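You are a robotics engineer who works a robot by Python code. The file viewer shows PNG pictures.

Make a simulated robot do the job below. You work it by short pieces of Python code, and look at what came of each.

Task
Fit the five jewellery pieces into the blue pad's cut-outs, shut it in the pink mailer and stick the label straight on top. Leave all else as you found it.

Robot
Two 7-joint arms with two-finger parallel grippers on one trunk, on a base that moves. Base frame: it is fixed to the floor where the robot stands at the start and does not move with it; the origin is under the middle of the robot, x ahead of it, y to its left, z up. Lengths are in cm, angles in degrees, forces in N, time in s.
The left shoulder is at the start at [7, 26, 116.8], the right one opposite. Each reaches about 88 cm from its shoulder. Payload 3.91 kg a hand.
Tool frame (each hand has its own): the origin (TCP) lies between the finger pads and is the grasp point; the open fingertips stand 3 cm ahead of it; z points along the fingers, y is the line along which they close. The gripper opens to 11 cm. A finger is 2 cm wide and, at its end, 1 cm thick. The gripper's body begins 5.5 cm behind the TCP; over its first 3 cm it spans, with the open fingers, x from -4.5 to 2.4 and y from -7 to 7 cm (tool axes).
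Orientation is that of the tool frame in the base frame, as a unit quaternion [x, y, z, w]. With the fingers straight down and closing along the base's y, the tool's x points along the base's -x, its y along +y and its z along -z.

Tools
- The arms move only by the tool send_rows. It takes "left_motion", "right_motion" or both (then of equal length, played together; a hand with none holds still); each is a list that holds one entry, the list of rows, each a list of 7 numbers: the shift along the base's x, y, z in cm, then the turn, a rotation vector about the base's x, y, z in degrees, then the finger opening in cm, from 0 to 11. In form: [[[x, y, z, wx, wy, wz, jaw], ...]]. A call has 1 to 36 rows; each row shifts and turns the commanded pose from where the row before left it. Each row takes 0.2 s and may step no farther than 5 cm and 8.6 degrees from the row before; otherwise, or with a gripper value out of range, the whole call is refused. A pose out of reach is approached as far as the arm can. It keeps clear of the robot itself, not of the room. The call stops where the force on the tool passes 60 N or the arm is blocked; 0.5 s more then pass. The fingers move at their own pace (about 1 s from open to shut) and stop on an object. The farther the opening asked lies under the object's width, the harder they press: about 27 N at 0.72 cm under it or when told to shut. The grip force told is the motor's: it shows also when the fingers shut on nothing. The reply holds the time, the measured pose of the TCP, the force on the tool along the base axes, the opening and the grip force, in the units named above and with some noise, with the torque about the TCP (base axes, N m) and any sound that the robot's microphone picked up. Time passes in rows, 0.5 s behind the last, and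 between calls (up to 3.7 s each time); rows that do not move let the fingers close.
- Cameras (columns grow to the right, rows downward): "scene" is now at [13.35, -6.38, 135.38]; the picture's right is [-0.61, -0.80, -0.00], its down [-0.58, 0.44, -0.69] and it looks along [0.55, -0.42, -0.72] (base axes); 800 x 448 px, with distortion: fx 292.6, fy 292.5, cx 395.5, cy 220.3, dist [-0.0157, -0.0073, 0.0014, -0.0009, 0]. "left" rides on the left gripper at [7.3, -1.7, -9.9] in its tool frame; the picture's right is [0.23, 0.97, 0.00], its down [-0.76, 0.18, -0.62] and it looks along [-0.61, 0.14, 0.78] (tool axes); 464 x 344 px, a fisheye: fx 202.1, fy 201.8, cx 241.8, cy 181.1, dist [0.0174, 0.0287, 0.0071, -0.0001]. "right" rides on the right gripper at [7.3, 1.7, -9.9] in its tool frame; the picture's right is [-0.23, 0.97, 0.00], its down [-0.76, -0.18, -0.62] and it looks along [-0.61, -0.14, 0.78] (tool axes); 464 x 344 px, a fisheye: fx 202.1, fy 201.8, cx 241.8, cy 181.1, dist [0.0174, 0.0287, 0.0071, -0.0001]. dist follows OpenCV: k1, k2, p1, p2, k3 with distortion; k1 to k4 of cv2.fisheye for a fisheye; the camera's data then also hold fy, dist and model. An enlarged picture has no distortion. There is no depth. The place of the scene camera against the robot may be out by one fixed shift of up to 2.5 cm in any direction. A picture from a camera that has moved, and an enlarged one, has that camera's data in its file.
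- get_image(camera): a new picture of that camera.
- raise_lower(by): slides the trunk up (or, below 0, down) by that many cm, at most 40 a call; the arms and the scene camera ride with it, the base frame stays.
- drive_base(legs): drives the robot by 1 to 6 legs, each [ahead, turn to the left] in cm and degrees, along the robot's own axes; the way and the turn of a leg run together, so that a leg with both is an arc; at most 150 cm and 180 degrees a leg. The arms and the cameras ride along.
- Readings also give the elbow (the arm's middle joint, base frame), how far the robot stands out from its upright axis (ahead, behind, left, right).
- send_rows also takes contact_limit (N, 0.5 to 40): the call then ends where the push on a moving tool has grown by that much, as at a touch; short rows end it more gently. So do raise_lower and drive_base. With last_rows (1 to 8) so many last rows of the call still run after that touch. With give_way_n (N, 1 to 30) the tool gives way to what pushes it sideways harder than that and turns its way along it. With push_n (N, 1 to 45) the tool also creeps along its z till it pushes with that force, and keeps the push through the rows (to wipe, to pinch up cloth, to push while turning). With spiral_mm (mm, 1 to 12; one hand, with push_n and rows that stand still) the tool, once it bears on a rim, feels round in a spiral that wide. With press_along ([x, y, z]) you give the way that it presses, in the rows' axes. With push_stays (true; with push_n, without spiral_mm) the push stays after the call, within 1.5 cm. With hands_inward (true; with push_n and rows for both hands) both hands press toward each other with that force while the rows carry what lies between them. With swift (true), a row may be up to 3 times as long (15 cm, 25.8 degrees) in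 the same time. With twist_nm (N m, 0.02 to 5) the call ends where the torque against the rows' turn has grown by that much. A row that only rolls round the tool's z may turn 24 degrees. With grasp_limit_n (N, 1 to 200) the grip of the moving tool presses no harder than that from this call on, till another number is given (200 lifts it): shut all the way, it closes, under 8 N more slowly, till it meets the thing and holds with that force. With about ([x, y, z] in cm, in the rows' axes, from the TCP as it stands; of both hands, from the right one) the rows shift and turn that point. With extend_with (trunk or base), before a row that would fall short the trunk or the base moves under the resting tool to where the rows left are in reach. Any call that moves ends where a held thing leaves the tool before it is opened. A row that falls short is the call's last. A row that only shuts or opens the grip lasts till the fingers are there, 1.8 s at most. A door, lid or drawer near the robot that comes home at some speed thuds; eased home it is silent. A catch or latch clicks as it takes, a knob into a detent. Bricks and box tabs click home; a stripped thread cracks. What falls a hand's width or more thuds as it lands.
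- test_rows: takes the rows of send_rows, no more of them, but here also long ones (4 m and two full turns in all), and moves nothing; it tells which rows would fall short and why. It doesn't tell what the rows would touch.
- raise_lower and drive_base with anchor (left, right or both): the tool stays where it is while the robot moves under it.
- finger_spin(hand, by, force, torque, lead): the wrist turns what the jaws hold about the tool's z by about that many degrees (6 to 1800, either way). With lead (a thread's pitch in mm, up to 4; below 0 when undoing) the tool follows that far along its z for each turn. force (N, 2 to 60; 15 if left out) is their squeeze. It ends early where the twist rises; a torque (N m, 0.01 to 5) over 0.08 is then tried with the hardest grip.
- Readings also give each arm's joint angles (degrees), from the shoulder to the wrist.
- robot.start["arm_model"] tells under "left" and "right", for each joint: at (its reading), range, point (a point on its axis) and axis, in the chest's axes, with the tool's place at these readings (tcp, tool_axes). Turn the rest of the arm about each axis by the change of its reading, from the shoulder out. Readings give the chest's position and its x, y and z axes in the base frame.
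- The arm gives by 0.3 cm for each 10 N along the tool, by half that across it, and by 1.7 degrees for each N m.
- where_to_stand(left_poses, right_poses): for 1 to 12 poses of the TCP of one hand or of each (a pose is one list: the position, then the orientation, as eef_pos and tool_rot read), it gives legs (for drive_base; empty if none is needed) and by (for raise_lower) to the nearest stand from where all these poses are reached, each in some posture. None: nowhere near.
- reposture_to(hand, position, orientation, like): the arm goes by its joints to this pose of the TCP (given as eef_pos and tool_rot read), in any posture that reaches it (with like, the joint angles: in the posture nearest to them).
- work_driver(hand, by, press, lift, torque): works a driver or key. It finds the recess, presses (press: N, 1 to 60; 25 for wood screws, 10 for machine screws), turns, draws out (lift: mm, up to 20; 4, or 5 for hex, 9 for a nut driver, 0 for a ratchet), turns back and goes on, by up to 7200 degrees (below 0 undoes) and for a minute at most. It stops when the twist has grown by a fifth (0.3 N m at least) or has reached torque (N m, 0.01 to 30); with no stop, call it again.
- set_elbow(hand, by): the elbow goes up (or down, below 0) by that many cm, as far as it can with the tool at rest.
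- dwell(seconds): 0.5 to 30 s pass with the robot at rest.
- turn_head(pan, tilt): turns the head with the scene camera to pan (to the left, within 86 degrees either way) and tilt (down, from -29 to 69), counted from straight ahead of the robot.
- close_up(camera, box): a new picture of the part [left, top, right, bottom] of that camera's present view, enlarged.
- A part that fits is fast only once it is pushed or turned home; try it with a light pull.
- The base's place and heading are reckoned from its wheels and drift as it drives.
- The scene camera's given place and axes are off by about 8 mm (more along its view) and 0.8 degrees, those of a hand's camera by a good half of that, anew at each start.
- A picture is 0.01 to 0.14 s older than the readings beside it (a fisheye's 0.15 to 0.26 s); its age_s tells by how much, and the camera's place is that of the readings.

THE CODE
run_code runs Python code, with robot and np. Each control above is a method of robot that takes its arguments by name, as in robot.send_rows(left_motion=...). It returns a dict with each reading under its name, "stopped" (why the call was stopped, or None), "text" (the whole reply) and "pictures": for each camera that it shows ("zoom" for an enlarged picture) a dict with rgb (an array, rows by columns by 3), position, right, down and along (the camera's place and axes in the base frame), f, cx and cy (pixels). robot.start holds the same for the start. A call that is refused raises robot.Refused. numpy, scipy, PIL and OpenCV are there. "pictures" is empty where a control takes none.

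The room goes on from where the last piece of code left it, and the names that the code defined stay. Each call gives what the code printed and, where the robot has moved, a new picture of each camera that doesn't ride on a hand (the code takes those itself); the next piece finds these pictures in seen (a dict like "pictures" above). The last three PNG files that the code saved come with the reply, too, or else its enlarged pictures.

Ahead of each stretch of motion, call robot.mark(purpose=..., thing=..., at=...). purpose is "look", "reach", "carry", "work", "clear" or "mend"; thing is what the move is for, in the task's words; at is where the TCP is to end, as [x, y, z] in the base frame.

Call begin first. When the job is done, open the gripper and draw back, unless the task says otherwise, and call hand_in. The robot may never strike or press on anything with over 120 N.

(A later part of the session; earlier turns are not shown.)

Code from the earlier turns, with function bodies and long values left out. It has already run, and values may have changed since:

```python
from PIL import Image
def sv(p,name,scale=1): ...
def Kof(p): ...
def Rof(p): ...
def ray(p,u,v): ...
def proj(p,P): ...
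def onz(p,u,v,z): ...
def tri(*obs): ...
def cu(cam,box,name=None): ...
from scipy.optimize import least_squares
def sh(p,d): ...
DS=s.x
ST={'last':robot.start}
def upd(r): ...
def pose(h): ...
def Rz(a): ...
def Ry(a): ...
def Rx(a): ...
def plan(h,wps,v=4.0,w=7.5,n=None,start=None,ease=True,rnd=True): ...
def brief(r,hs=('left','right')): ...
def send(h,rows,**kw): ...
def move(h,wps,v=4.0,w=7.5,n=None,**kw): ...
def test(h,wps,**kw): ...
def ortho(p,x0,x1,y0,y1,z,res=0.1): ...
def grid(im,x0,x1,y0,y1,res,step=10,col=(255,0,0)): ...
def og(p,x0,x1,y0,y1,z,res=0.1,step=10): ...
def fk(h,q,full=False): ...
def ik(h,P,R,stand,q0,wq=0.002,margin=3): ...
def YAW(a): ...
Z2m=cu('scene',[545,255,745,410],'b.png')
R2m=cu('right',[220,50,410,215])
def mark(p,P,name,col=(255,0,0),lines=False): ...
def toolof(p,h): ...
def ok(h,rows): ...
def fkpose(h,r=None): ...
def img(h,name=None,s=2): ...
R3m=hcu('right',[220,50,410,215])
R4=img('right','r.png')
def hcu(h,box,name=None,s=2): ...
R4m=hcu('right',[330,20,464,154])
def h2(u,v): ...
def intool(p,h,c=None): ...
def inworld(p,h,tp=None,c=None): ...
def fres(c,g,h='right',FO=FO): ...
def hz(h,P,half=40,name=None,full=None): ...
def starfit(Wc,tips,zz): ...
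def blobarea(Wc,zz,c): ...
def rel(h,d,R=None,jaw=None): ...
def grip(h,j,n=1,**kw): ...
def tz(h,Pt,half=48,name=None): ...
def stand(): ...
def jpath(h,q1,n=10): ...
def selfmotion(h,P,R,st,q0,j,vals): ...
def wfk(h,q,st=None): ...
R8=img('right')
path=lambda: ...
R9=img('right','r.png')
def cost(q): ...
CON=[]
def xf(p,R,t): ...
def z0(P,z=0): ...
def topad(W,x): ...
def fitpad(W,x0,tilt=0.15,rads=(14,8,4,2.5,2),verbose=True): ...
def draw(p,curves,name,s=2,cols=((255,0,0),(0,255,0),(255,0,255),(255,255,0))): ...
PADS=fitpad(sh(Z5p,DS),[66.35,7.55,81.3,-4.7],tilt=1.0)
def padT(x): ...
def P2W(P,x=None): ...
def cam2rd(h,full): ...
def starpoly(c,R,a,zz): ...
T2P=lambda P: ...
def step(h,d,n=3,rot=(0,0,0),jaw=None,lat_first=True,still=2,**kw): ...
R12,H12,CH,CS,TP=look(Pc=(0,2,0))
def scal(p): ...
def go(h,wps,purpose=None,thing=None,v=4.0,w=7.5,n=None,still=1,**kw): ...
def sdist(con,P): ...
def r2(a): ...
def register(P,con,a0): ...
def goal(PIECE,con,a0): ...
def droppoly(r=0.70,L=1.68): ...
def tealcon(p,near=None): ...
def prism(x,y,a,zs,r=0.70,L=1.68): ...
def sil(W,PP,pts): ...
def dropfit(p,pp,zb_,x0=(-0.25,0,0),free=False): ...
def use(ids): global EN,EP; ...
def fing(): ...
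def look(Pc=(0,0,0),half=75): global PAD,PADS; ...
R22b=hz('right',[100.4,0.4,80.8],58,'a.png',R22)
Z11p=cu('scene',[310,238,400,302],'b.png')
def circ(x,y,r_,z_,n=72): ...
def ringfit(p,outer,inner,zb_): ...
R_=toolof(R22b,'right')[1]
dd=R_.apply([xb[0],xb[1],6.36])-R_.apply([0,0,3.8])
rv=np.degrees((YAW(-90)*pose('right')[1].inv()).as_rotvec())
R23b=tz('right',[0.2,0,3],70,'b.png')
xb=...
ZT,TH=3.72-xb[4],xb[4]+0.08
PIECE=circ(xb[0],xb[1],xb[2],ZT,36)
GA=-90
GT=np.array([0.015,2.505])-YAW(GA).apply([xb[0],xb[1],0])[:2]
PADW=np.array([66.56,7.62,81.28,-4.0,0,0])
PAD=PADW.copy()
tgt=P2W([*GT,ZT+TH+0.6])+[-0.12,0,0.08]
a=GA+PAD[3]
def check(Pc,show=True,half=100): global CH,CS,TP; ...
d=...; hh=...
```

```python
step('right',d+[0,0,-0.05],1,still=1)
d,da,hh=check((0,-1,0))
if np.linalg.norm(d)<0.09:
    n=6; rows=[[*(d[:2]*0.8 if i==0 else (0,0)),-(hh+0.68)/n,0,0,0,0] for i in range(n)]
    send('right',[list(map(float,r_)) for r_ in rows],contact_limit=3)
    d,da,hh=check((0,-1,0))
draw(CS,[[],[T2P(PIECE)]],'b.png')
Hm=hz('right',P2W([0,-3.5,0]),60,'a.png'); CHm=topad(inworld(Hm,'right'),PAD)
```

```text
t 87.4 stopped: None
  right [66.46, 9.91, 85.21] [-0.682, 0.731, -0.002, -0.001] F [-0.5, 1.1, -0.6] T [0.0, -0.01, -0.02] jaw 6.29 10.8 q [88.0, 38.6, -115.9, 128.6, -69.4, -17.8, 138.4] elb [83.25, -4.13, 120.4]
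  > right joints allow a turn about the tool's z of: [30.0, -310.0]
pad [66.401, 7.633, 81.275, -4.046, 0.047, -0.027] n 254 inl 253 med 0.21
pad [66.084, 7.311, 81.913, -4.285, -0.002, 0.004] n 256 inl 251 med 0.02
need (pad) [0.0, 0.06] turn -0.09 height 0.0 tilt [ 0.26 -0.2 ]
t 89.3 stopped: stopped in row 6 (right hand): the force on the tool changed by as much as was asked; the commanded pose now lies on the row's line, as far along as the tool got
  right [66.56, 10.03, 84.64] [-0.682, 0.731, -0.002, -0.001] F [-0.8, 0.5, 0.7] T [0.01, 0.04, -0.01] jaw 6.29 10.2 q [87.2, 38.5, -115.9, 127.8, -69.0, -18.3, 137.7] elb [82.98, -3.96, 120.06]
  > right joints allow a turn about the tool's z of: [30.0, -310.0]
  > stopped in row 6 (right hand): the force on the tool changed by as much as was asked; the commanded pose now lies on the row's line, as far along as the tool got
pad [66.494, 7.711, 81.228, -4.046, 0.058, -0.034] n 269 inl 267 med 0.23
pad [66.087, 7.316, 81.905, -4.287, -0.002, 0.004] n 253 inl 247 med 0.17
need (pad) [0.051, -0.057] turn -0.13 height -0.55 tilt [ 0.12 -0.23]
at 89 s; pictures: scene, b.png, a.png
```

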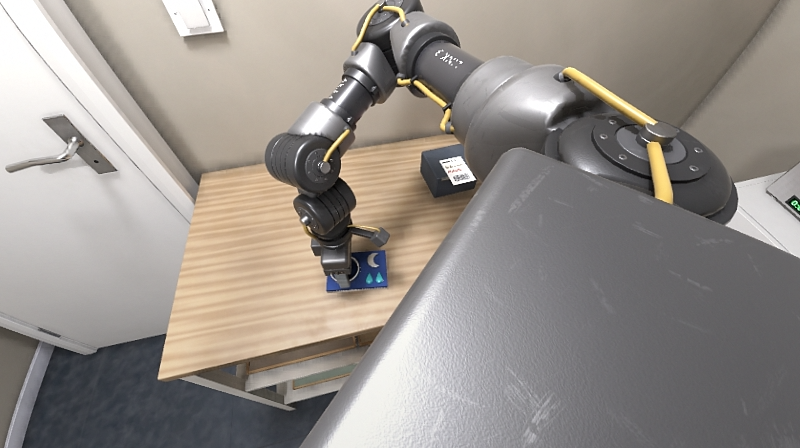

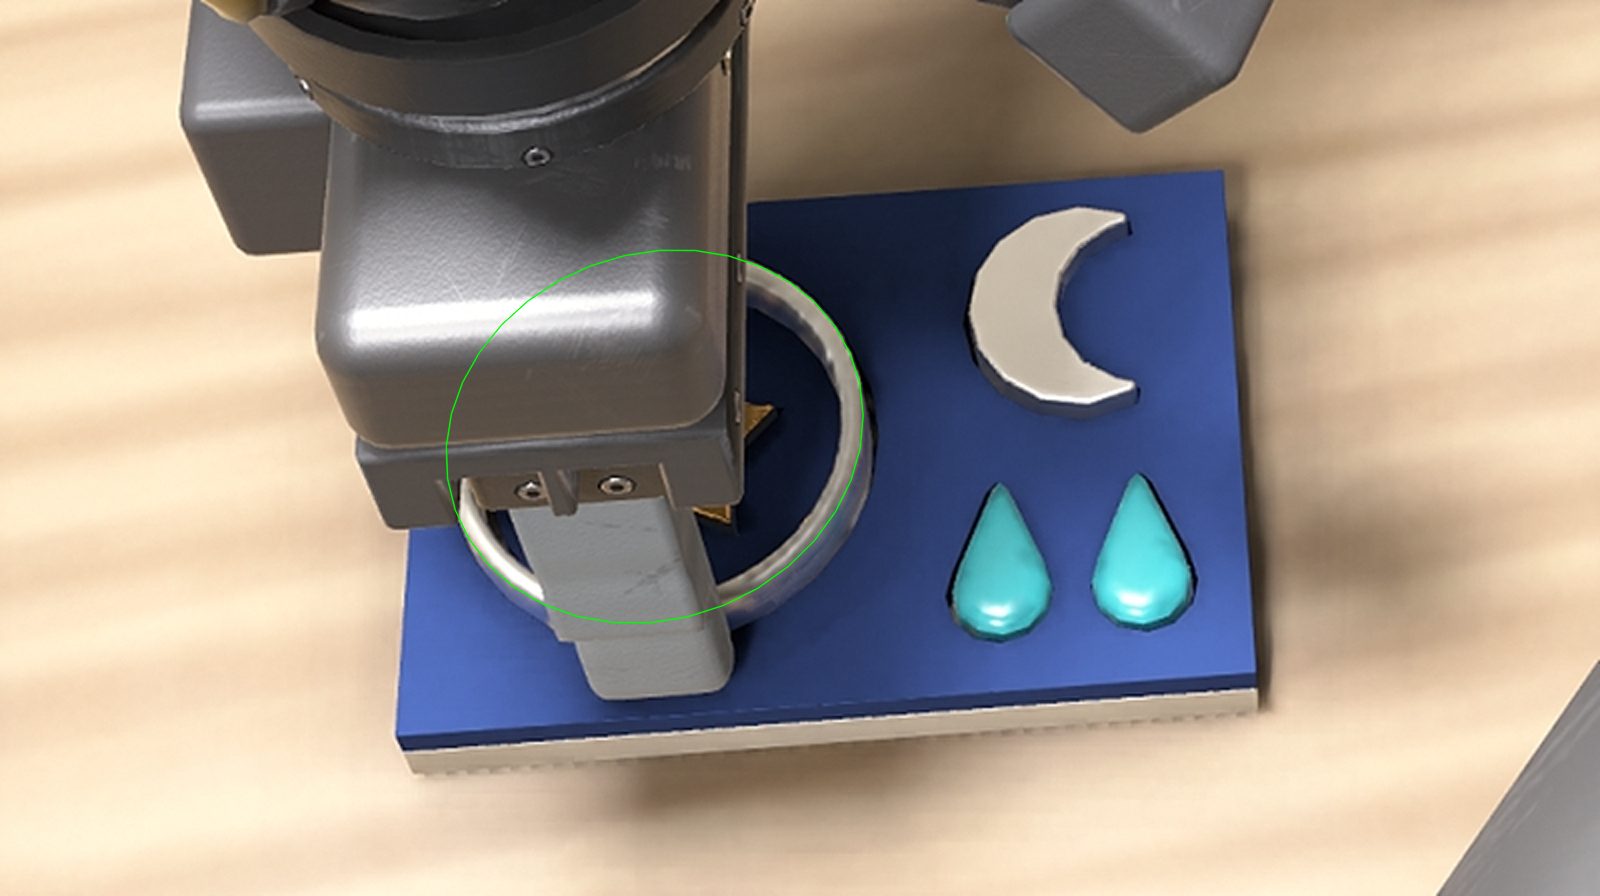

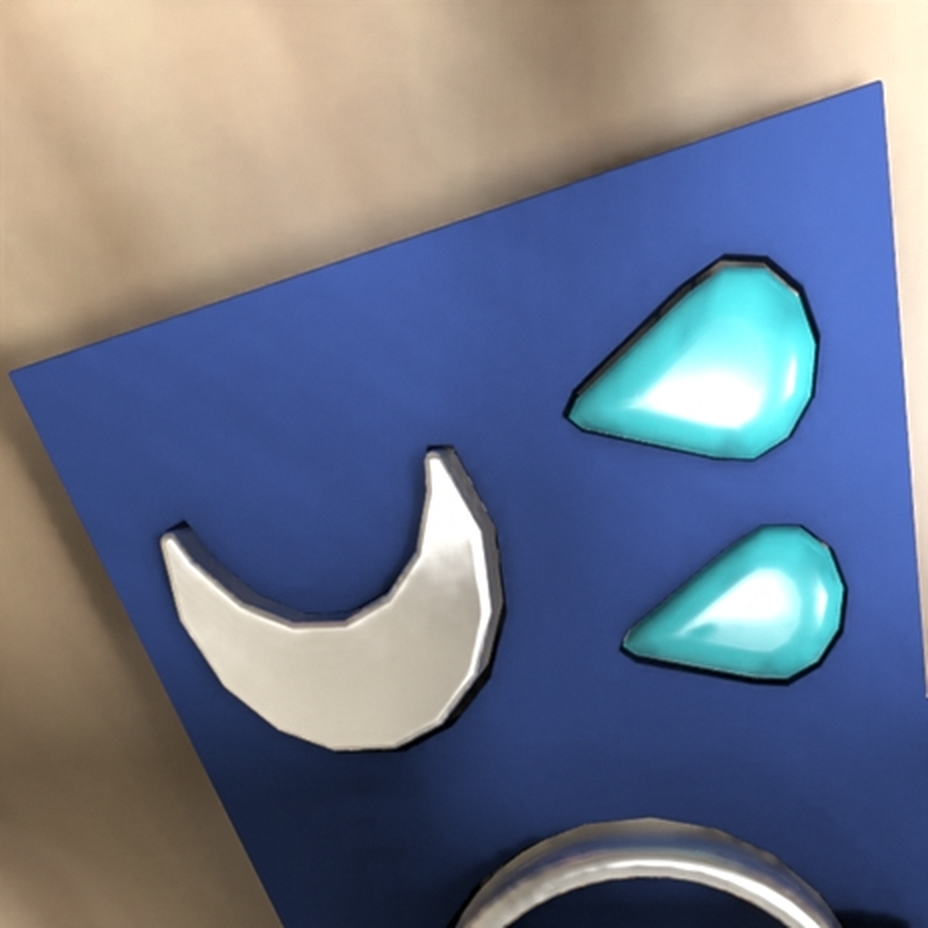

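```python
print('moon top',tri((CHm,*h2(168,537)),(CS,*h2(1126,216))),tri((CHm,*h2(433,453)),(CS,*h2(1134,386))),tri((CHm,*h2(482,530)),(CS,*h2(1090,402))))
sv(R3m,'a.png',2); sv(R4m,'b.png',2); sv(Z2m,'c.png',2)
```

```text
moon top (array([ 3.31, -4.69,  0.49]), array([0.03, 0.03])) (array([ 0.4 , -4.71,  0.3 ]), array([0., 0.])) (array([ 0.12, -4.  ,  0.4 ]), array([0.02, 0.02]))
at 89 s; pictures: a.png, b.png, c.png
```

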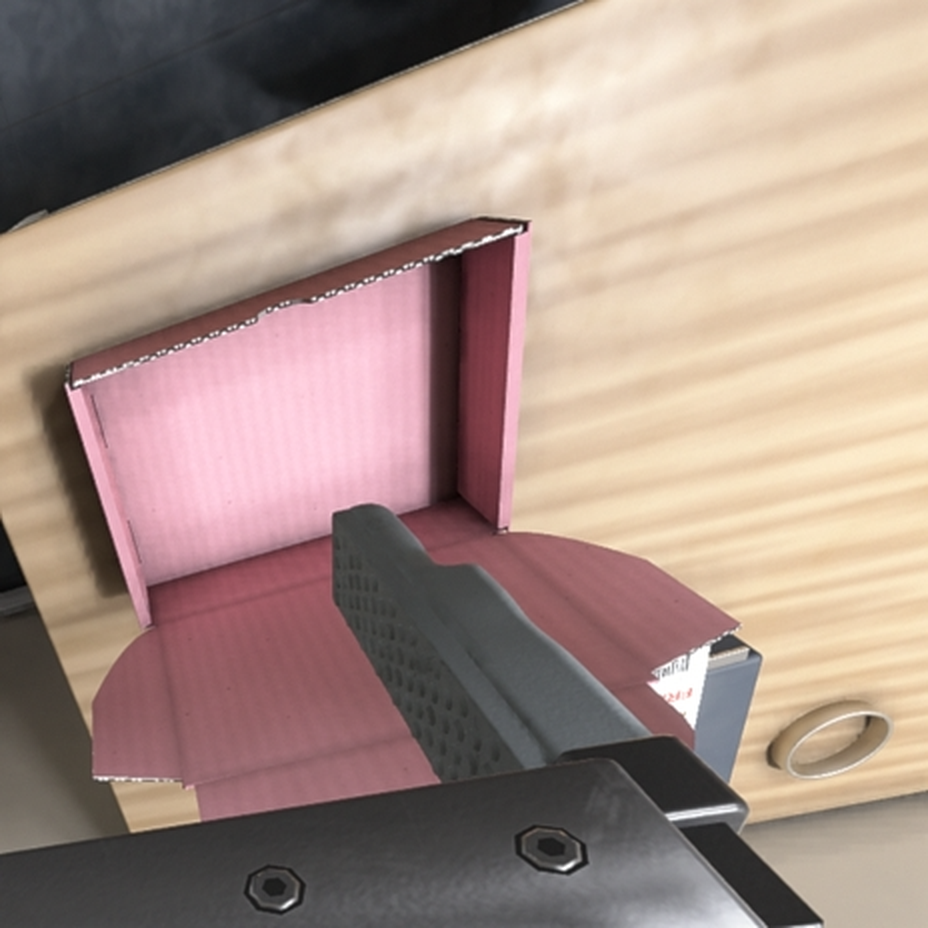

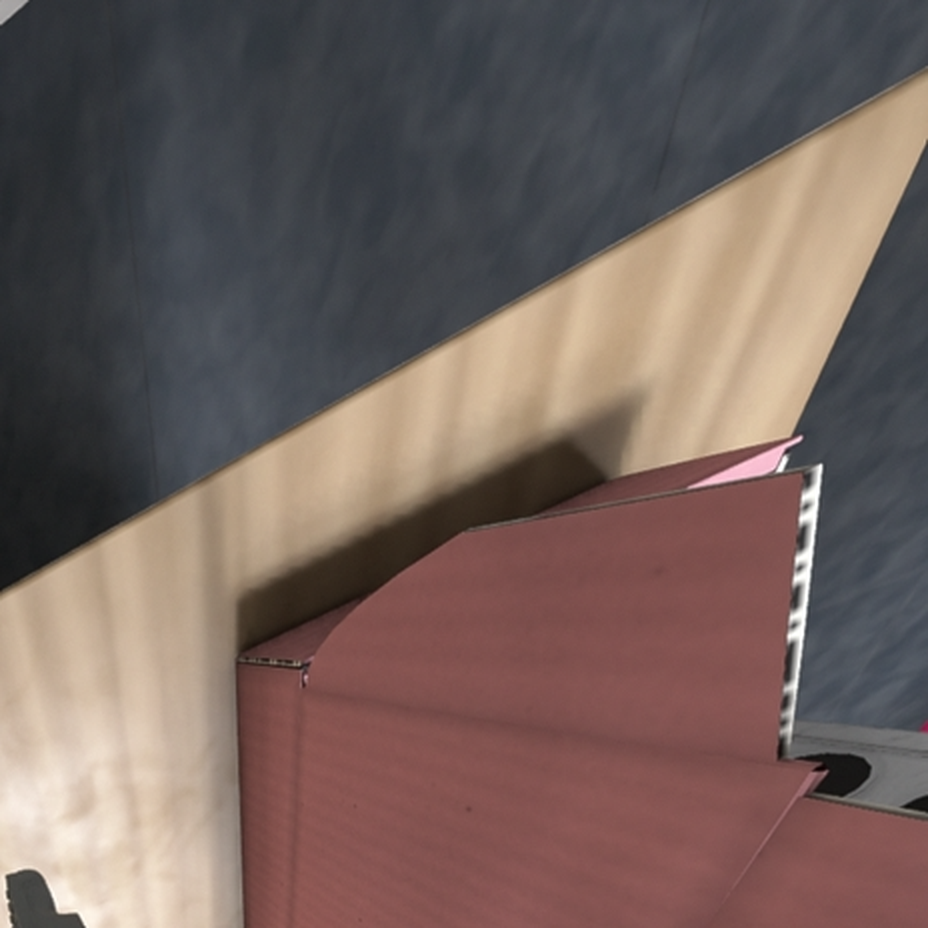

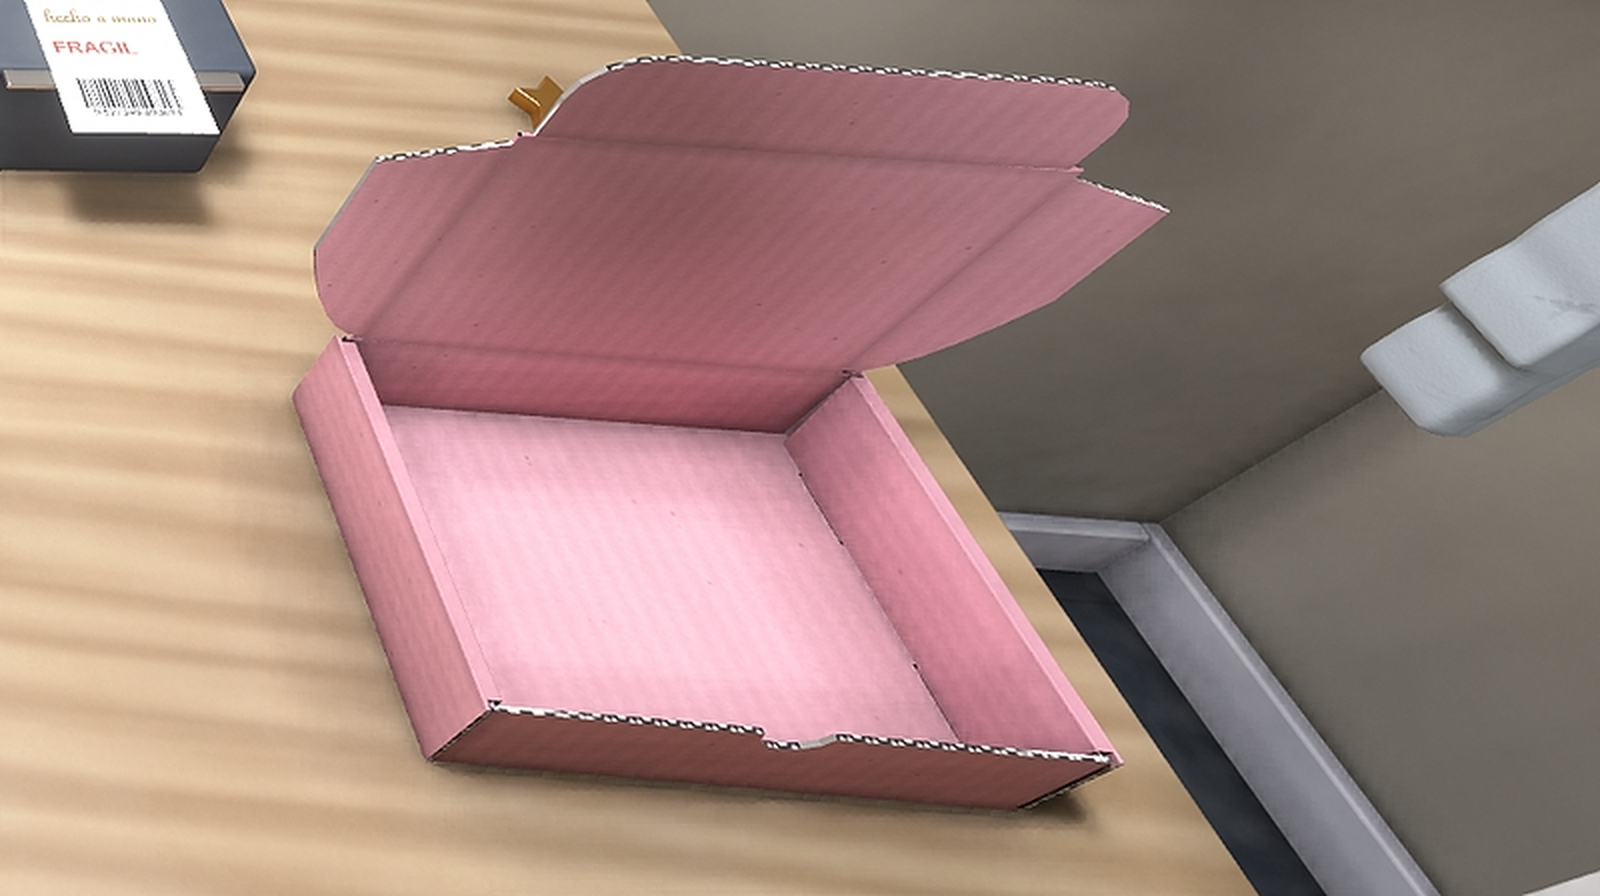

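```python
Hm=hz('right',P2W([1.9,-3.5,0.3]),40); CHm=topad(inworld(Hm,'right'),PAD)
Zs=topad(sh(cu('scene',[345,245,400,276]),DS),PADS)
t=[]
for zz in (0.2,0.3,0.45):
    a_=ortho(CHm,-0.4,4.2,-5.4,-1.6,zz,0.01); b_=ortho(Zs,-0.4,4.2,-5.4,-1.6,zz,0.01)
    t.append(np.stack([a_[...,0],b_[...,0],b_[...,0]],-1))
Image.fromarray(np.hstack(t)).save('a.png')
W3=inworld(R3m,'right'); W4m=inworld(R4m,'right'); W2=inworld(R2m,'right')
print('FR top',tri((W3,*h2(66,381)),(W4m,*h2(802,436))),'flapR tip',tri((W3,*h2(92,777)),(W4m,*h2(820,465))),'lidR',tri((W3,*h2(184,787)),(W4m,*h2(826,768))))
for nm,uv,zz in (('FLb',(481,216),80),('FLt',(532,221),84.2),('FRt',(66,381),84.2),('BLt',(509,531),84.2),('BRt',(138,627),84.2),('BLfloor',(457,493),80.2),('FLfloor',(462,252),80.2)):
    print(nm,onz(W3,*h2(*uv),zz))
W9=inworld(R9,'right'); W8=inworld(R8,'right'); print('back right bottom',onz(W9,*h2(683,89),79.9),onz(W4m,*h2(237,657),79.9),'table corner',onz(W9,*h2(181,146),79.9),onz(inworld(R4,'right'),*h2(207,260),79.9))
```

```text
FR top (array([ 64.33, -47.54,  84.41]), array([0.04, 0.04])) flapR tip (array([ 77.85, -49.42,  95.72]), array([0.02, 0.02])) lidR (array([ 77.51, -45.54,  97.54]), array([0.08, 0.08]))
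FLb [ 62.82 -28.2   80.  ]
FLt [ 62.83 -28.08  84.2 ]
FRt [ 64.38 -47.51  84.2 ]
BLt [ 76.34 -26.93  84.2 ]
BRt [ 77.73 -46.59  84.2 ]
BLfloor [ 75.6  -27.94  80.2 ]
FLfloor [ 63.99 -28.95  80.2 ]
back right bottom [ 77.87 -46.09  79.9 ] [ 77.66 -46.35  79.9 ] table corner [113.73 -48.66  79.9 ] [113.57 -49.24  79.9 ]
at 89 s; pictures: a.png
```

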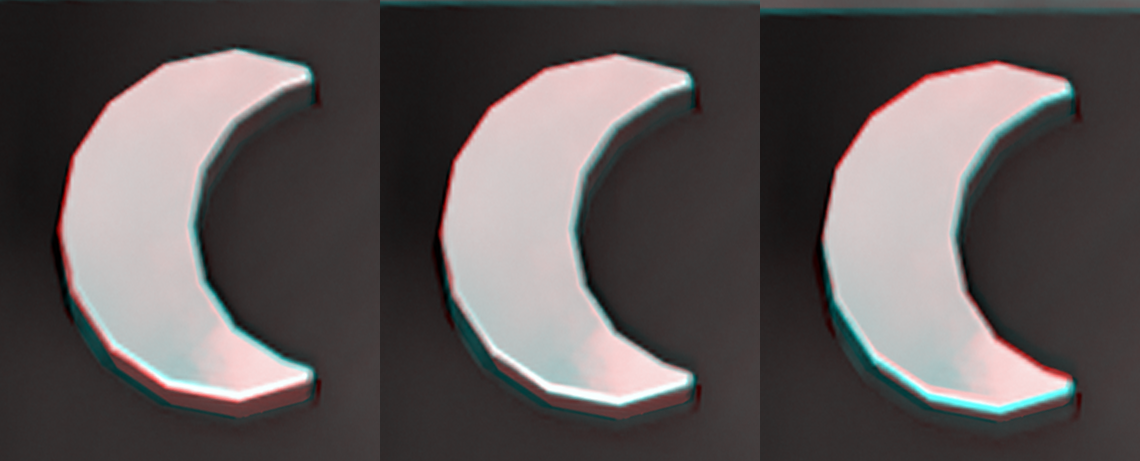

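```python
BC=np.array([70.5,-36.95,80.0]); BA=4.4
B=lambda x,y,z: BC+Rz(BA).apply([x,y,z])
def flap_pose(side,psi,rad=2.4,zt=17.0):
    dirv=Rz(side*psi).apply([0,side,0]); return B(*(np.array([6.6,side*8.6,zt])+rad*dirv)),YAW(BA-side*90+side*psi)
def front_pose(phi,lean=0,a=90,y=0):
    cr=np.array([6.6+13.1*np.sin(np.radians(lean)),y,4.3+13.1*np.cos(np.radians(lean))]); w_=np.radians(phi-lean)
    return B(*(cr+5.0*np.array([-np.sin(w_),0,np.cos(w_)]))),Rz(BA)*Ry(-(phi-lean))*YAW(a)
for st in [(23,-40.5,4,123),(23,-40.5,4,130),(18,-41,4,128)]:
    print(st)
    for h,sd in (('left',1),('right',-1)):
        q=[110,30,-120,90,-70,0,0]
        for psi in (0,60,125):
            q,e,el=ik(h,*flap_pose(sd,psi),st,q); print('  ',h,'side',psi,q,round(e,2),el)
    for h,a in (('right',90),('right',-90),('left',90)):
      q=[110,30,-120,90,-70,0,0]
      for phi,lean in ((10,0),(60,0),(90,5),(118,15)):
        q,e,el=ik(h,*front_pose(phi,lean,a),st,q); print('  ',h,'front',a,phi,q,round(e,2),el)
    q,e,el=ik('right',B(0,0,3.5),YAW(-86),st,[90,30,-120,90,-70,0,0]); print('   pad',q,round(e,2),el)
    q=[60,30,-60,90,-40,0,-60]
    for P in ([83,-22,87.5],B(-6,0,8)):
        q,e,el=ik('left',P,Ry(-65)*YAW(90),st,q); print('   label',q,round(e,2),el)
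```

```text
(23, -40.5, 4, 123)
   left side 0 [ 111.63    8.5  -127.62   94.76  -54.32   18.66  -94.58] 0.0 [ 63.66  -8.38 135.18]
   left side 60 [ 107.86   10.32 -118.79   97.84  -62.54   14.07  -33.14] 0.0 [ 64.13  -7.4  133.15]
   left side 125 [ 102.96    8.49 -110.4    93.63  -70.81   11.65   30.2 ] 0.0 [ 65.    -8.73 130.44]
   right side 0 [ 111.69    7.59 -127.96   93.99  -53.85   19.18  -95.1 ] 0.0 [ 67.72 -66.02 135.23]
   right side 60 [ 107.87    9.53 -118.95   97.07  -62.29   14.44  -33.85] 0.0 [ 68.34 -66.99 133.19]
   right side 125 [ 102.91    7.74 -110.42   92.82  -70.77   11.89   29.38] 0.0 [ 69.01 -65.57 130.43]
   right front 90 10 [ 117.14   -4.94 -121.16   92.87  -56.54   15.5   -82.69] 0.0 [ 65.35 -57.69 138.69]
   right front 90 60 [ 112.7   -20.   -127.53  119.05  -81.    -40.96  -35.15] 2.12 [ 63.39 -48.45 134.68]
   right front 90 90 [ 105.83  -20.   -137.47  114.92  -81.    -62.05  -35.62] 7.84 [ 64.8  -48.7  130.33]
   right front 90 118 [  87.43   -9.55 -144.    103.46   -3.78 -112.   -123.72] 3.35 [ 67.99 -55.33 118.86]
   right front -90 10 [ 104.02   -0.61 -100.12   88.47  -79.88    4.3    88.7 ] 0.0 [ 68.26 -59.94 131.65]
   right front -90 60 [ 112.7   -20.   -127.54  119.05  -81.    -40.97  144.85] 2.12 [ 63.39 -48.45 134.68]
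   right front -90 90 [ 105.82  -20.   -137.47  114.92  -81.    -62.06  144.38] 7.84 [ 64.8  -48.7  130.32]
   right front -90 118 [  87.42   -9.55 -144.    103.45   -3.79 -112.     56.29] 3.35 [ 67.99 -55.33 118.85]
   left front 90 10 [ 104.12    0.04 -100.25   89.21  -79.89    4.27   89.56] 0.0 [ 65.1  -14.47 131.71]
   left front 90 60 [ 113.02  -20.   -127.93  119.43  -81.    -40.39  145.81] 2.16 [ 61.83 -26.95 134.83]
   left front 90 90 [ 106.34  -20.   -137.76  115.41  -81.    -60.95  145.34] 7.95 [ 63.19 -26.52 130.61]
   left front 90 118 [  87.56   -8.9  -144.    103.97   -3.37 -112.     55.88] 3.52 [ 65.56 -19.09 118.92]
   pad [  80.18   -1.33 -102.43   82.57  -76.65   -8.16   84.  ] 0.0 [ 68.51 -59.48 115.92]
   label [ 25.42  21.21 -57.01 103.29  37.64 -55.16 -68.54] 0.0 [44.4  -1.6  91.01]
   label [  -2.52   -8.06  -63.76  116.69   76.52  -32.2  -127.21] 0.0 [ 28.46 -22.09  85.9 ]
(23, -40.5, 4, 130)
   left side 0 [ 104.6     6.41 -132.13   91.49  -49.26   13.54  -95.05] 0.0 [ 65.08  -9.51 137.54]
   left side 60 [ 100.4     8.83 -122.37   94.31  -58.65    8.06  -34.84] 0.0 [ 65.3  -8.2 135.2]
   left side 125 [  95.02    7.57 -112.72   89.85  -67.97    5.04   27.66] 0.0 [ 65.75  -9.24 132.13]
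   right side 0 [ 104.65    5.5  -132.46   90.72  -48.83   14.11  -95.52] 0.0 [ 68.96 -64.7  137.58]
   right side 60 [ 100.42    8.03 -122.53   93.54  -58.44    8.49  -35.51] 0.0 [ 69.38 -66.03 135.23]
   right side 125 [  94.97    6.81 -112.74   89.03  -67.93    5.31   26.85] 0.0 [ 69.67 -64.96 132.12]
   right front 90 10 [ 109.83   -6.76 -125.52   91.3   -53.07    8.98  -82.47] 0.0 [ 66.88 -56.52 140.98]
   right front 90 60 [ 100.69  -20.   -132.71  111.94  -81.    -49.4   -37.91] 2.51 [ 65.21 -48.5  134.4 ]
   right front 90 90 [  91.05  -20.   -142.57  102.85  -81.    -72.54  -39.77] 7.62 [ 65.62 -48.84 128.2 ]
   right front 90 118 [  75.87  -11.2  -144.     90.3   -15.99 -112.   -112.74] 2.73 [ 66.1  -54.4  118.61]
   right front -90 10 [  96.11   -1.06 -102.76   86.73  -77.04   -3.15   87.46] 0.0 [ 69.06 -59.62 133.36]
   right front -90 60 [ 100.68  -20.   -132.72  111.95  -81.    -49.4   142.09] 2.51 [ 65.21 -48.5  134.4 ]
   right front -90 90 [  91.05  -20.   -142.58  102.85  -81.    -72.55  140.23] 7.62 [ 65.62 -48.84 128.2 ]
   right front -90 118 [  75.86  -11.2  -144.     90.29  -16.   -112.     67.27] 2.73 [ 66.1  -54.4  118.61]
   left front 90 10 [  96.21   -0.4  -102.88   87.47  -77.07   -3.21   88.33] 0.0 [ 65.96 -14.68 133.41]
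   left front 90 60 [ 101.03  -20.   -133.14  112.34  -81.    -48.76  143.13] 2.57 [ 63.66 -26.65 134.58]
   left front 90 90 [  91.71  -20.   -142.95  103.56  -81.    -71.27  141.33] 7.77 [ 64.07 -26.26 128.58]
   left front 90 118 [  76.04  -10.58 -144.     90.85  -15.18 -112.     66.55] 2.9 [ 63.84 -20.3  118.68]
   pad [  71.92   -2.58 -103.84   72.92  -72.31  -13.5    75.59] 0.0 [ 66.94 -58.78 117.62]
   label [ 19.7   17.72 -53.    92.62  33.11 -42.76 -66.5 ] 0.0 [41.64 -3.91 95.98]
   label [  -3.07   -2.7   -63.94  104.89   67.52  -28.59 -108.  ] 0.0 [ 27.82 -18.63  92.31]
(18, -41, 4, 128)
   left side 0 [ 107.09    2.06 -138.79   80.18  -44.39   24.26  -98.93] 0.0 [ 60.01 -12.64 136.91]
   left side 60 [ 103.08    5.62 -126.52   82.86  -56.38   17.07  -41.47] 0.0 [ 60.31 -10.7  134.79]
   left side 125 [  97.27    4.67 -114.93   77.16  -67.72   12.35   18.73] 0.0 [ 60.84 -11.61 131.51]
   right side 0 [ 107.06    0.72 -139.33   79.12  -43.73   25.12  -98.99] 0.0 [ 63.46 -62.34 136.88]
   right side 60 [ 103.06    4.36 -126.83   81.77  -56.05   17.75  -41.89] 0.0 [ 64.07 -64.25 134.78]
   right side 125 [  97.2     3.44 -115.07   75.9   -67.66   12.84   18.  ] 0.0 [ 64.45 -63.28 131.47]
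   right front 90 10 [ 112.21   -9.75 -131.79   80.13  -48.03   18.76  -87.9 ] 0.0 [ 61.03 -55.35 140.06]
   right front 90 60 [ 101.51  -20.   -132.77  104.45  -81.    -48.5   -42.7 ] 0.42 [ 60.14 -49.   132.9 ]
   right front 90 90 [  91.78  -20.   -142.19   95.78  -81.    -71.77  -42.24] 5.25 [ 60.64 -49.32 126.66]
   right front 90 118 [  77.06  -11.79 -144.     83.9   -17.52 -112.   -110.83] 0.11 [ 61.21 -54.51 117.36]
   right front -90 10 [  97.07   -3.25 -102.15   72.44  -77.62    0.83   75.69] 0.0 [ 63.73 -58.69 132.  ]
   right front -90 60 [ 101.51  -20.   -132.78  104.45  -81.    -48.5   137.3 ] 0.42 [ 60.14 -49.   132.9 ]
   right front -90 90 [  91.77  -20.   -142.19   95.77  -81.    -71.77  137.76] 5.25 [ 60.64 -49.32 126.65]
   right front -90 118 [  77.05  -11.79 -144.     83.89  -17.53 -112.     69.19] 0.11 [ 61.21 -54.51 117.36]
   left front 90 10 [  97.19   -2.09 -102.24   73.8   -77.64    0.65   76.66] 0.0 [ 60.85 -16.31 132.08]
   left front 90 60 [ 102.02  -20.   -133.74  105.3   -81.    -47.98  138.93] 0.44 [ 58.59 -27.14 133.16]
   left front 90 90 [  92.69  -20.   -143.17   96.95  -81.    -70.37  139.48] 5.43 [ 59.09 -26.75 127.17]
   left front 90 118 [  77.37  -10.86 -144.     84.85  -16.73 -112.     68.54] 0.34 [ 59.07 -20.96 117.51]
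   pad [  74.86   -5.3  -103.31   60.93  -72.38   -7.5    66.82] 0.0 [ 62.15 -57.47 117.56]
   label [ 28.34  18.51 -55.44  86.63  26.01 -44.7  -56.67] 0.0 [41.41 -3.64 96.54]
   label [   5.84   -2.37  -64.38  102.88   69.43  -36.34 -106.39] 0.0 [ 28.62 -18.52  90.64]
at 89 s; pictures: none, as the robot has not moved
```

```python
robot.mark(purpose='reach',thing='blue pad',at=[66.5,8.2,83.4])
dd=Rz(PAD[3]).apply(np.array([0,0.6,0])-z0(T2P([0,0,3]))[0]); print(dd)
send('right',[[0,0,0.1,0,0,0,10.3],[dd[0]/3,dd[1]/3,0,0,0,0,10.3],[dd[0]/3,dd[1]/3,0,0,0,0,10.3],[dd[0]/3,dd[1]/3,-0.1,0,0,0,10.3],[0,0,-0.6,0,0,0,10.3],[0,0,-0.65,0,0,0,10.3]])
grip('right',0,grasp_limit_n=18)
d,da,hh=check((0,-1,0)); print(TP[0],TP[1].as_euler('xyz',degrees=True)); PIN=(TP[0].copy(),TP[1])
sv(CH,'a.png',2); sv(CS,'b.png')
```

```text
[-0.11 -1.89  0.  ]
t 90.9 stopped: None
  right [66.38, 8.06, 83.43] [-0.682, 0.731, -0.002, -0.001] F [-0.1, -0.1, -0.3] T [-0.01, 0.01, -0.01] jaw 10.29 0.0 q [84.9, 40.7, -116.8, 129.0, -68.4, -21.5, 136.4] elb [83.17, -5.48, 119.0]
  > right joints allow a turn about the tool's z of: [30.0, -310.0]
t 92.1 stopped: None
  right [66.4, 8.07, 83.41] [-0.682, 0.731, -0.002, -0.001] F [0.4, -0.3, 0.8] T [-0.01, 0.0, -0.04] jaw 8.75 15.8 q [84.9, 40.7, -116.7, 128.9, -68.3, -21.5, 136.3] elb [82.89, -5.51, 118.65]
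  > left_mean force: [-0.1, -0.1, 0.15]
  > right_mean force: [-0.15, 0.12, 0.11]
  > right joints allow a turn about the tool's z of: [30.0, -310.0]
pad [66.515, 7.547, 81.342, -4.157, 0.531, 0.034] n 303 inl 254 med 0.31
pad [66.111, 7.326, 81.913, -4.297, 0.0, -0.001] n 264 inl 262 med 0.01
need (pad) [0.019, 1.86] turn -0.23 height -1.87 tilt [ 0.12 -0.67]
[0.   0.61 1.93] [-179.89   -0.67  -89.77]
at 92 s; pictures: scene, a.png, b.png
```

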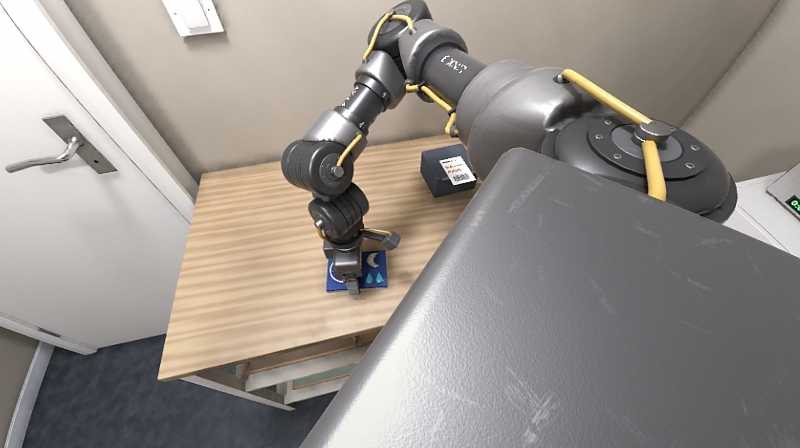

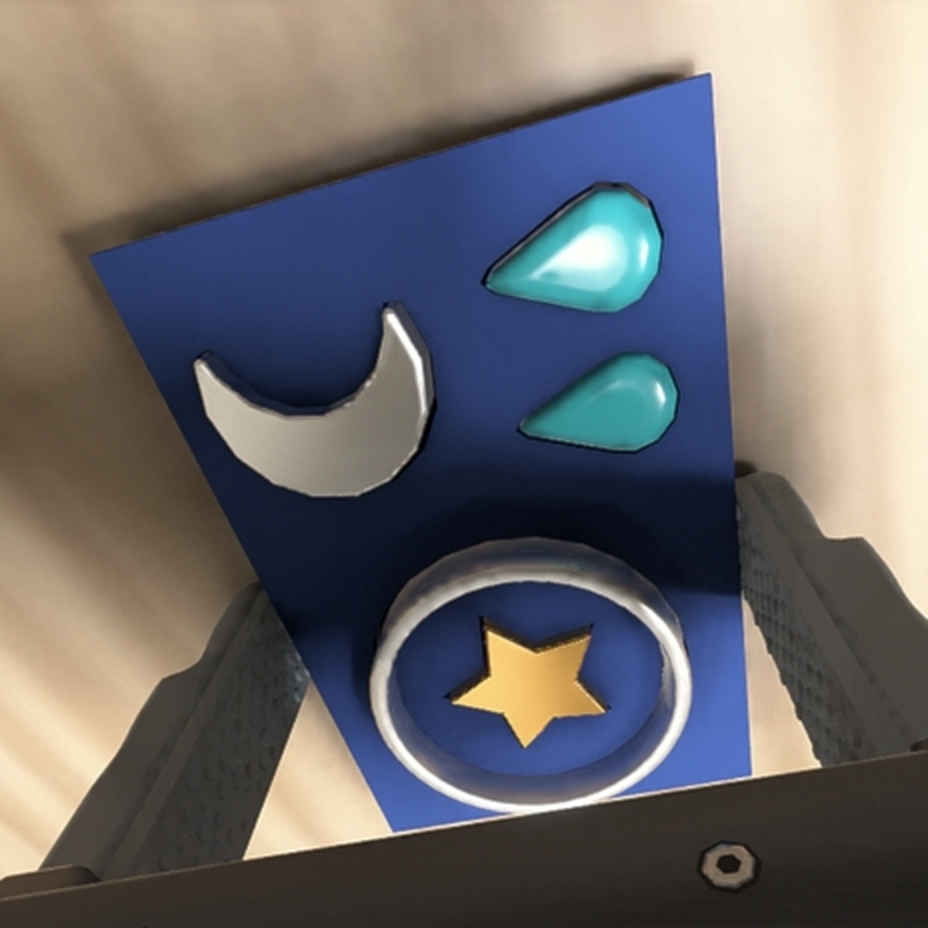

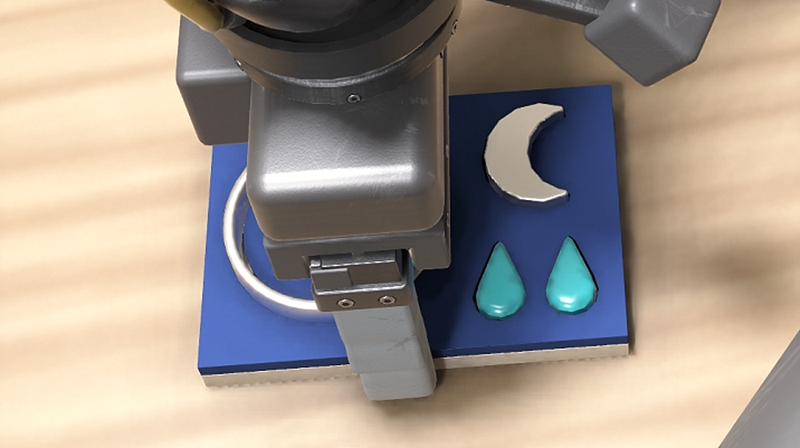

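```python
robot.mark(purpose='carry',thing='blue pad',at=[66.4,8.1,89.4])
r=upd(robot.raise_lower(by=6)); brief(r,('right',))
x,y,hd,zc=stand(); P=np.array([x,y,0])+Rz(hd).apply([39,-6,89.8]); print(P)
go('right',[(P,YAW(hd-90),0)],'carry','blue pad',v=3.3,w=6.5,still=0)
R24=img('right','r.png')
assert ST['last']['right_gripper_width']>8.4
```

```text
t 93.5 stopped: None
  right [66.41, 8.28, 89.29] [-0.682, 0.731, -0.002, -0.001] F [1.2, 0.1, 0.0] T [0.0, -0.04, 0.03] jaw 8.75 15.8 q [84.9, 40.7, -116.9, 128.9, -68.2, -21.5, 136.2] elb [83.03, -5.73, 124.81]
[53.26 24.72 89.8 ]
t 95.7 stopped: None
  right [53.04, 24.56, 89.95] [0.93, -0.367, -0.001, 0.0] F [-0.3, 0.4, -1.3] T [-0.01, -0.02, 0.0] jaw 8.75 16.1 q [85.0, 6.3, -111.5, 111.7, -71.2, -12.8, 104.6] elb [72.43, 14.26, 124.51]
  > right joints allow a turn about the tool's z of: [70.0, -280.0]
at 96 s; pictures: scene, r.png
```

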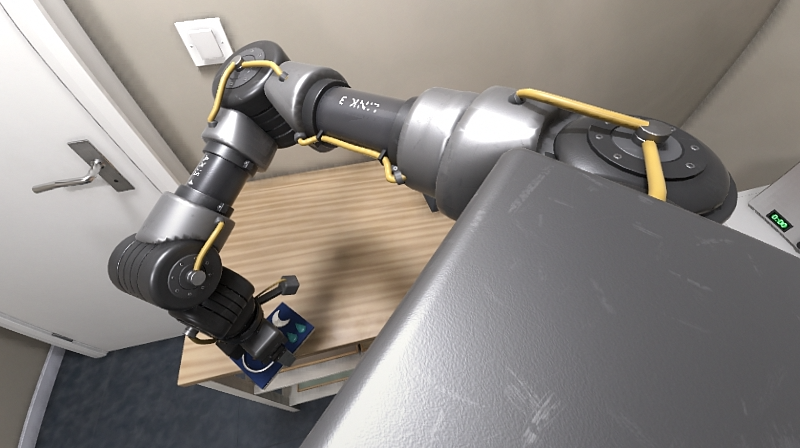

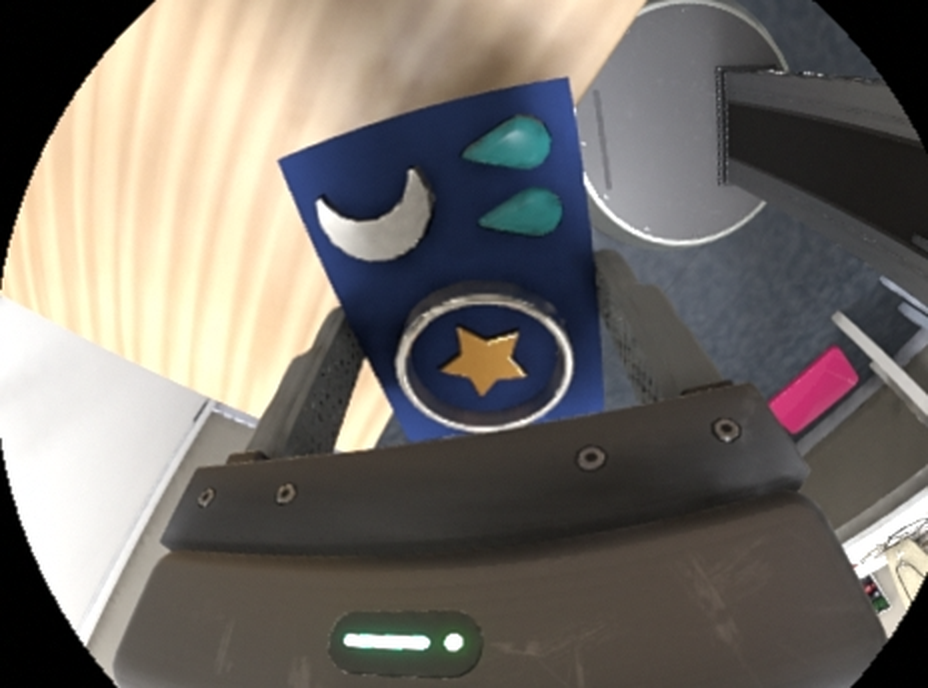

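```python
x,y,hd,zc=stand(); h1=np.degrees(np.arctan2(y+40.5,x-21.5)); dist=np.hypot(y+40.5,x-21.5)
robot.mark(purpose='carry',thing='blue pad',at=[61,-44,90])
r=upd(robot.drive_base(legs=[[0,float(h1-hd)],[-float(dist),0],[0,float(4-h1)]])); brief(r); print(stand())
robot.mark(purpose='look',thing='pink mailer',at=[61,-44,90])
r=upd(robot.turn_head(pan=6,tilt=50)); print(stand())
R25=img('right','r.png'); L25=img('left','l.png')
```

```text
t 103.8 stopped: None
  left [54.61, -17.96, 112.92] [-0.042, 0.999, 0.007, -0.016] F [-0.3, -0.6, 0.4] T [0.0, 0.01, 0.02] jaw 10.99 0.0 q [147.1, 14.4, -146.6, 143.6, -29.2, 14.2, -162.8] elb [48.95, -5.49, 158.52]
  right [61.5, -44.41, 89.94] [0.734, -0.68, 0.0, -0.001] F [0.4, -0.2, -1.4] T [-0.02, -0.01, -0.01] jaw 8.75 15.5 q [84.9, 6.4, -111.4, 111.8, -71.2, -12.8, 104.0] elb [68.71, -65.02, 124.46]
(22.19, -40.99, np.float64(4.1631747476469645), 128.91)
(22.2, -41.03, np.float64(4.2150205946997845), 128.91)
at 106 s; pictures: scene, r.png, l.png
```

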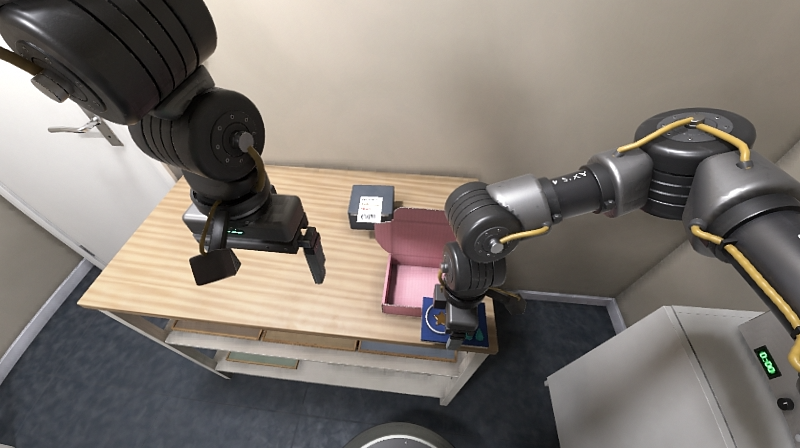

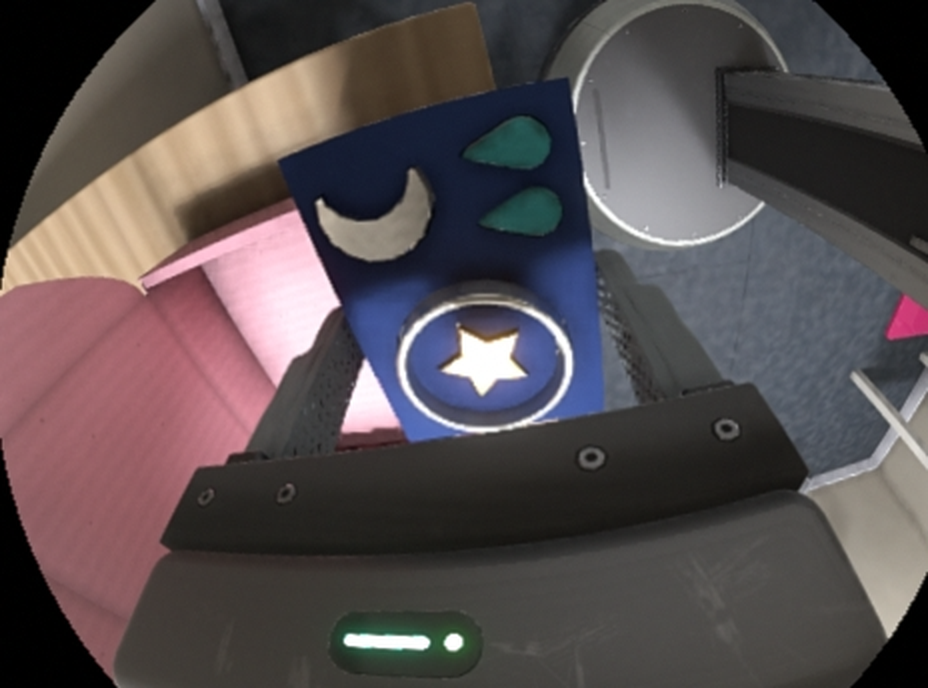

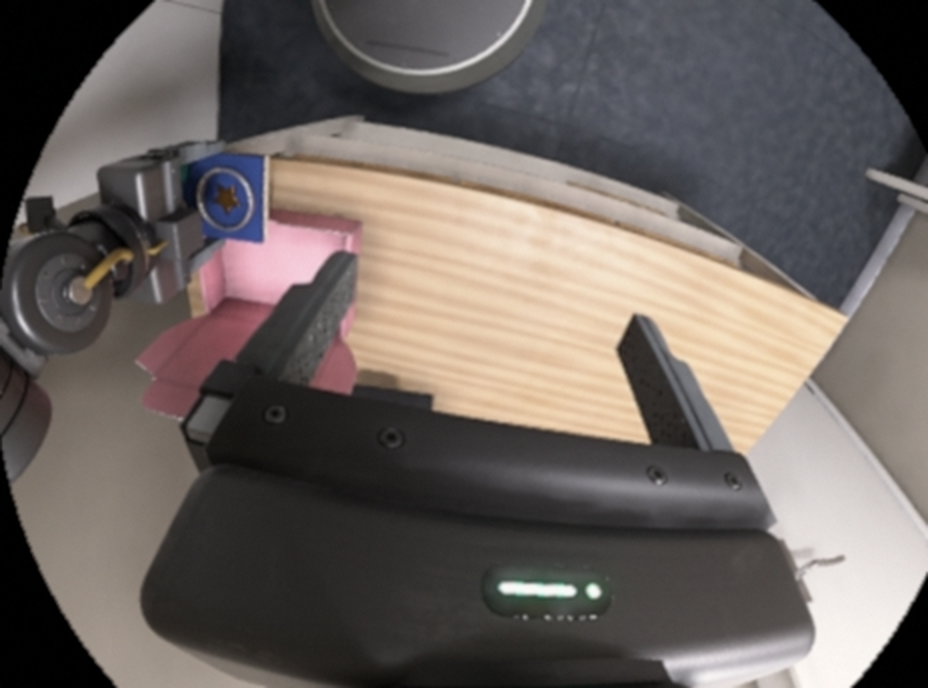

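```python
LF1=hcu('left',[135,105,215,185]); LF2=hcu('left',[275,130,355,210])
Image.fromarray(np.hstack([LF1['rgb'],LF2['rgb']])).resize((1856,928),Image.LANCZOS).save('a.png')
Z25=cu('scene',[300,195,580,352]); sv(Z25,'b.png',2)
Z25p=cu('scene',[400,285,520,352])
L25m=hcu('left',[60,70,200,210],'c.png')
R25m=hcu('right',[20,70,170,220]); R25p=hcu('right',[120,30,320,230])
tcp,tR=pose('right'); pR=tR*PIN[1].inv(); pt=tcp-pR.apply(PIN[0]); print(pt,pR.as_euler('xyz',degrees=True),toolof(R25,'right')[0],fkpose('right')[0])
x0=np.r_[pt,pR.as_euler('xyz',degrees=True)[2]]
PH=fitpad(inworld(R25p,'right'),x0)
PS=fitpad(sh(Z25p,DS),x0,tilt=0.3,rads=(25,14,8,4,2))
```

```text
[ 61.56 -45.01  88.  ] [0.67 0.12 4.14] [ 61.68 -44.33  89.77] [ 61.48 -44.26  89.91]
pad [61.691, -44.811, 87.809, 4.106, 0.015, 0.036] n 179 inl 169 med 0.22
pad [61.49, -45.105, 88.453, 4.193, 0.024, 0.005] n 155 inl 145 med 0.03
at 106 s; pictures: a.png, b.png, c.png
```

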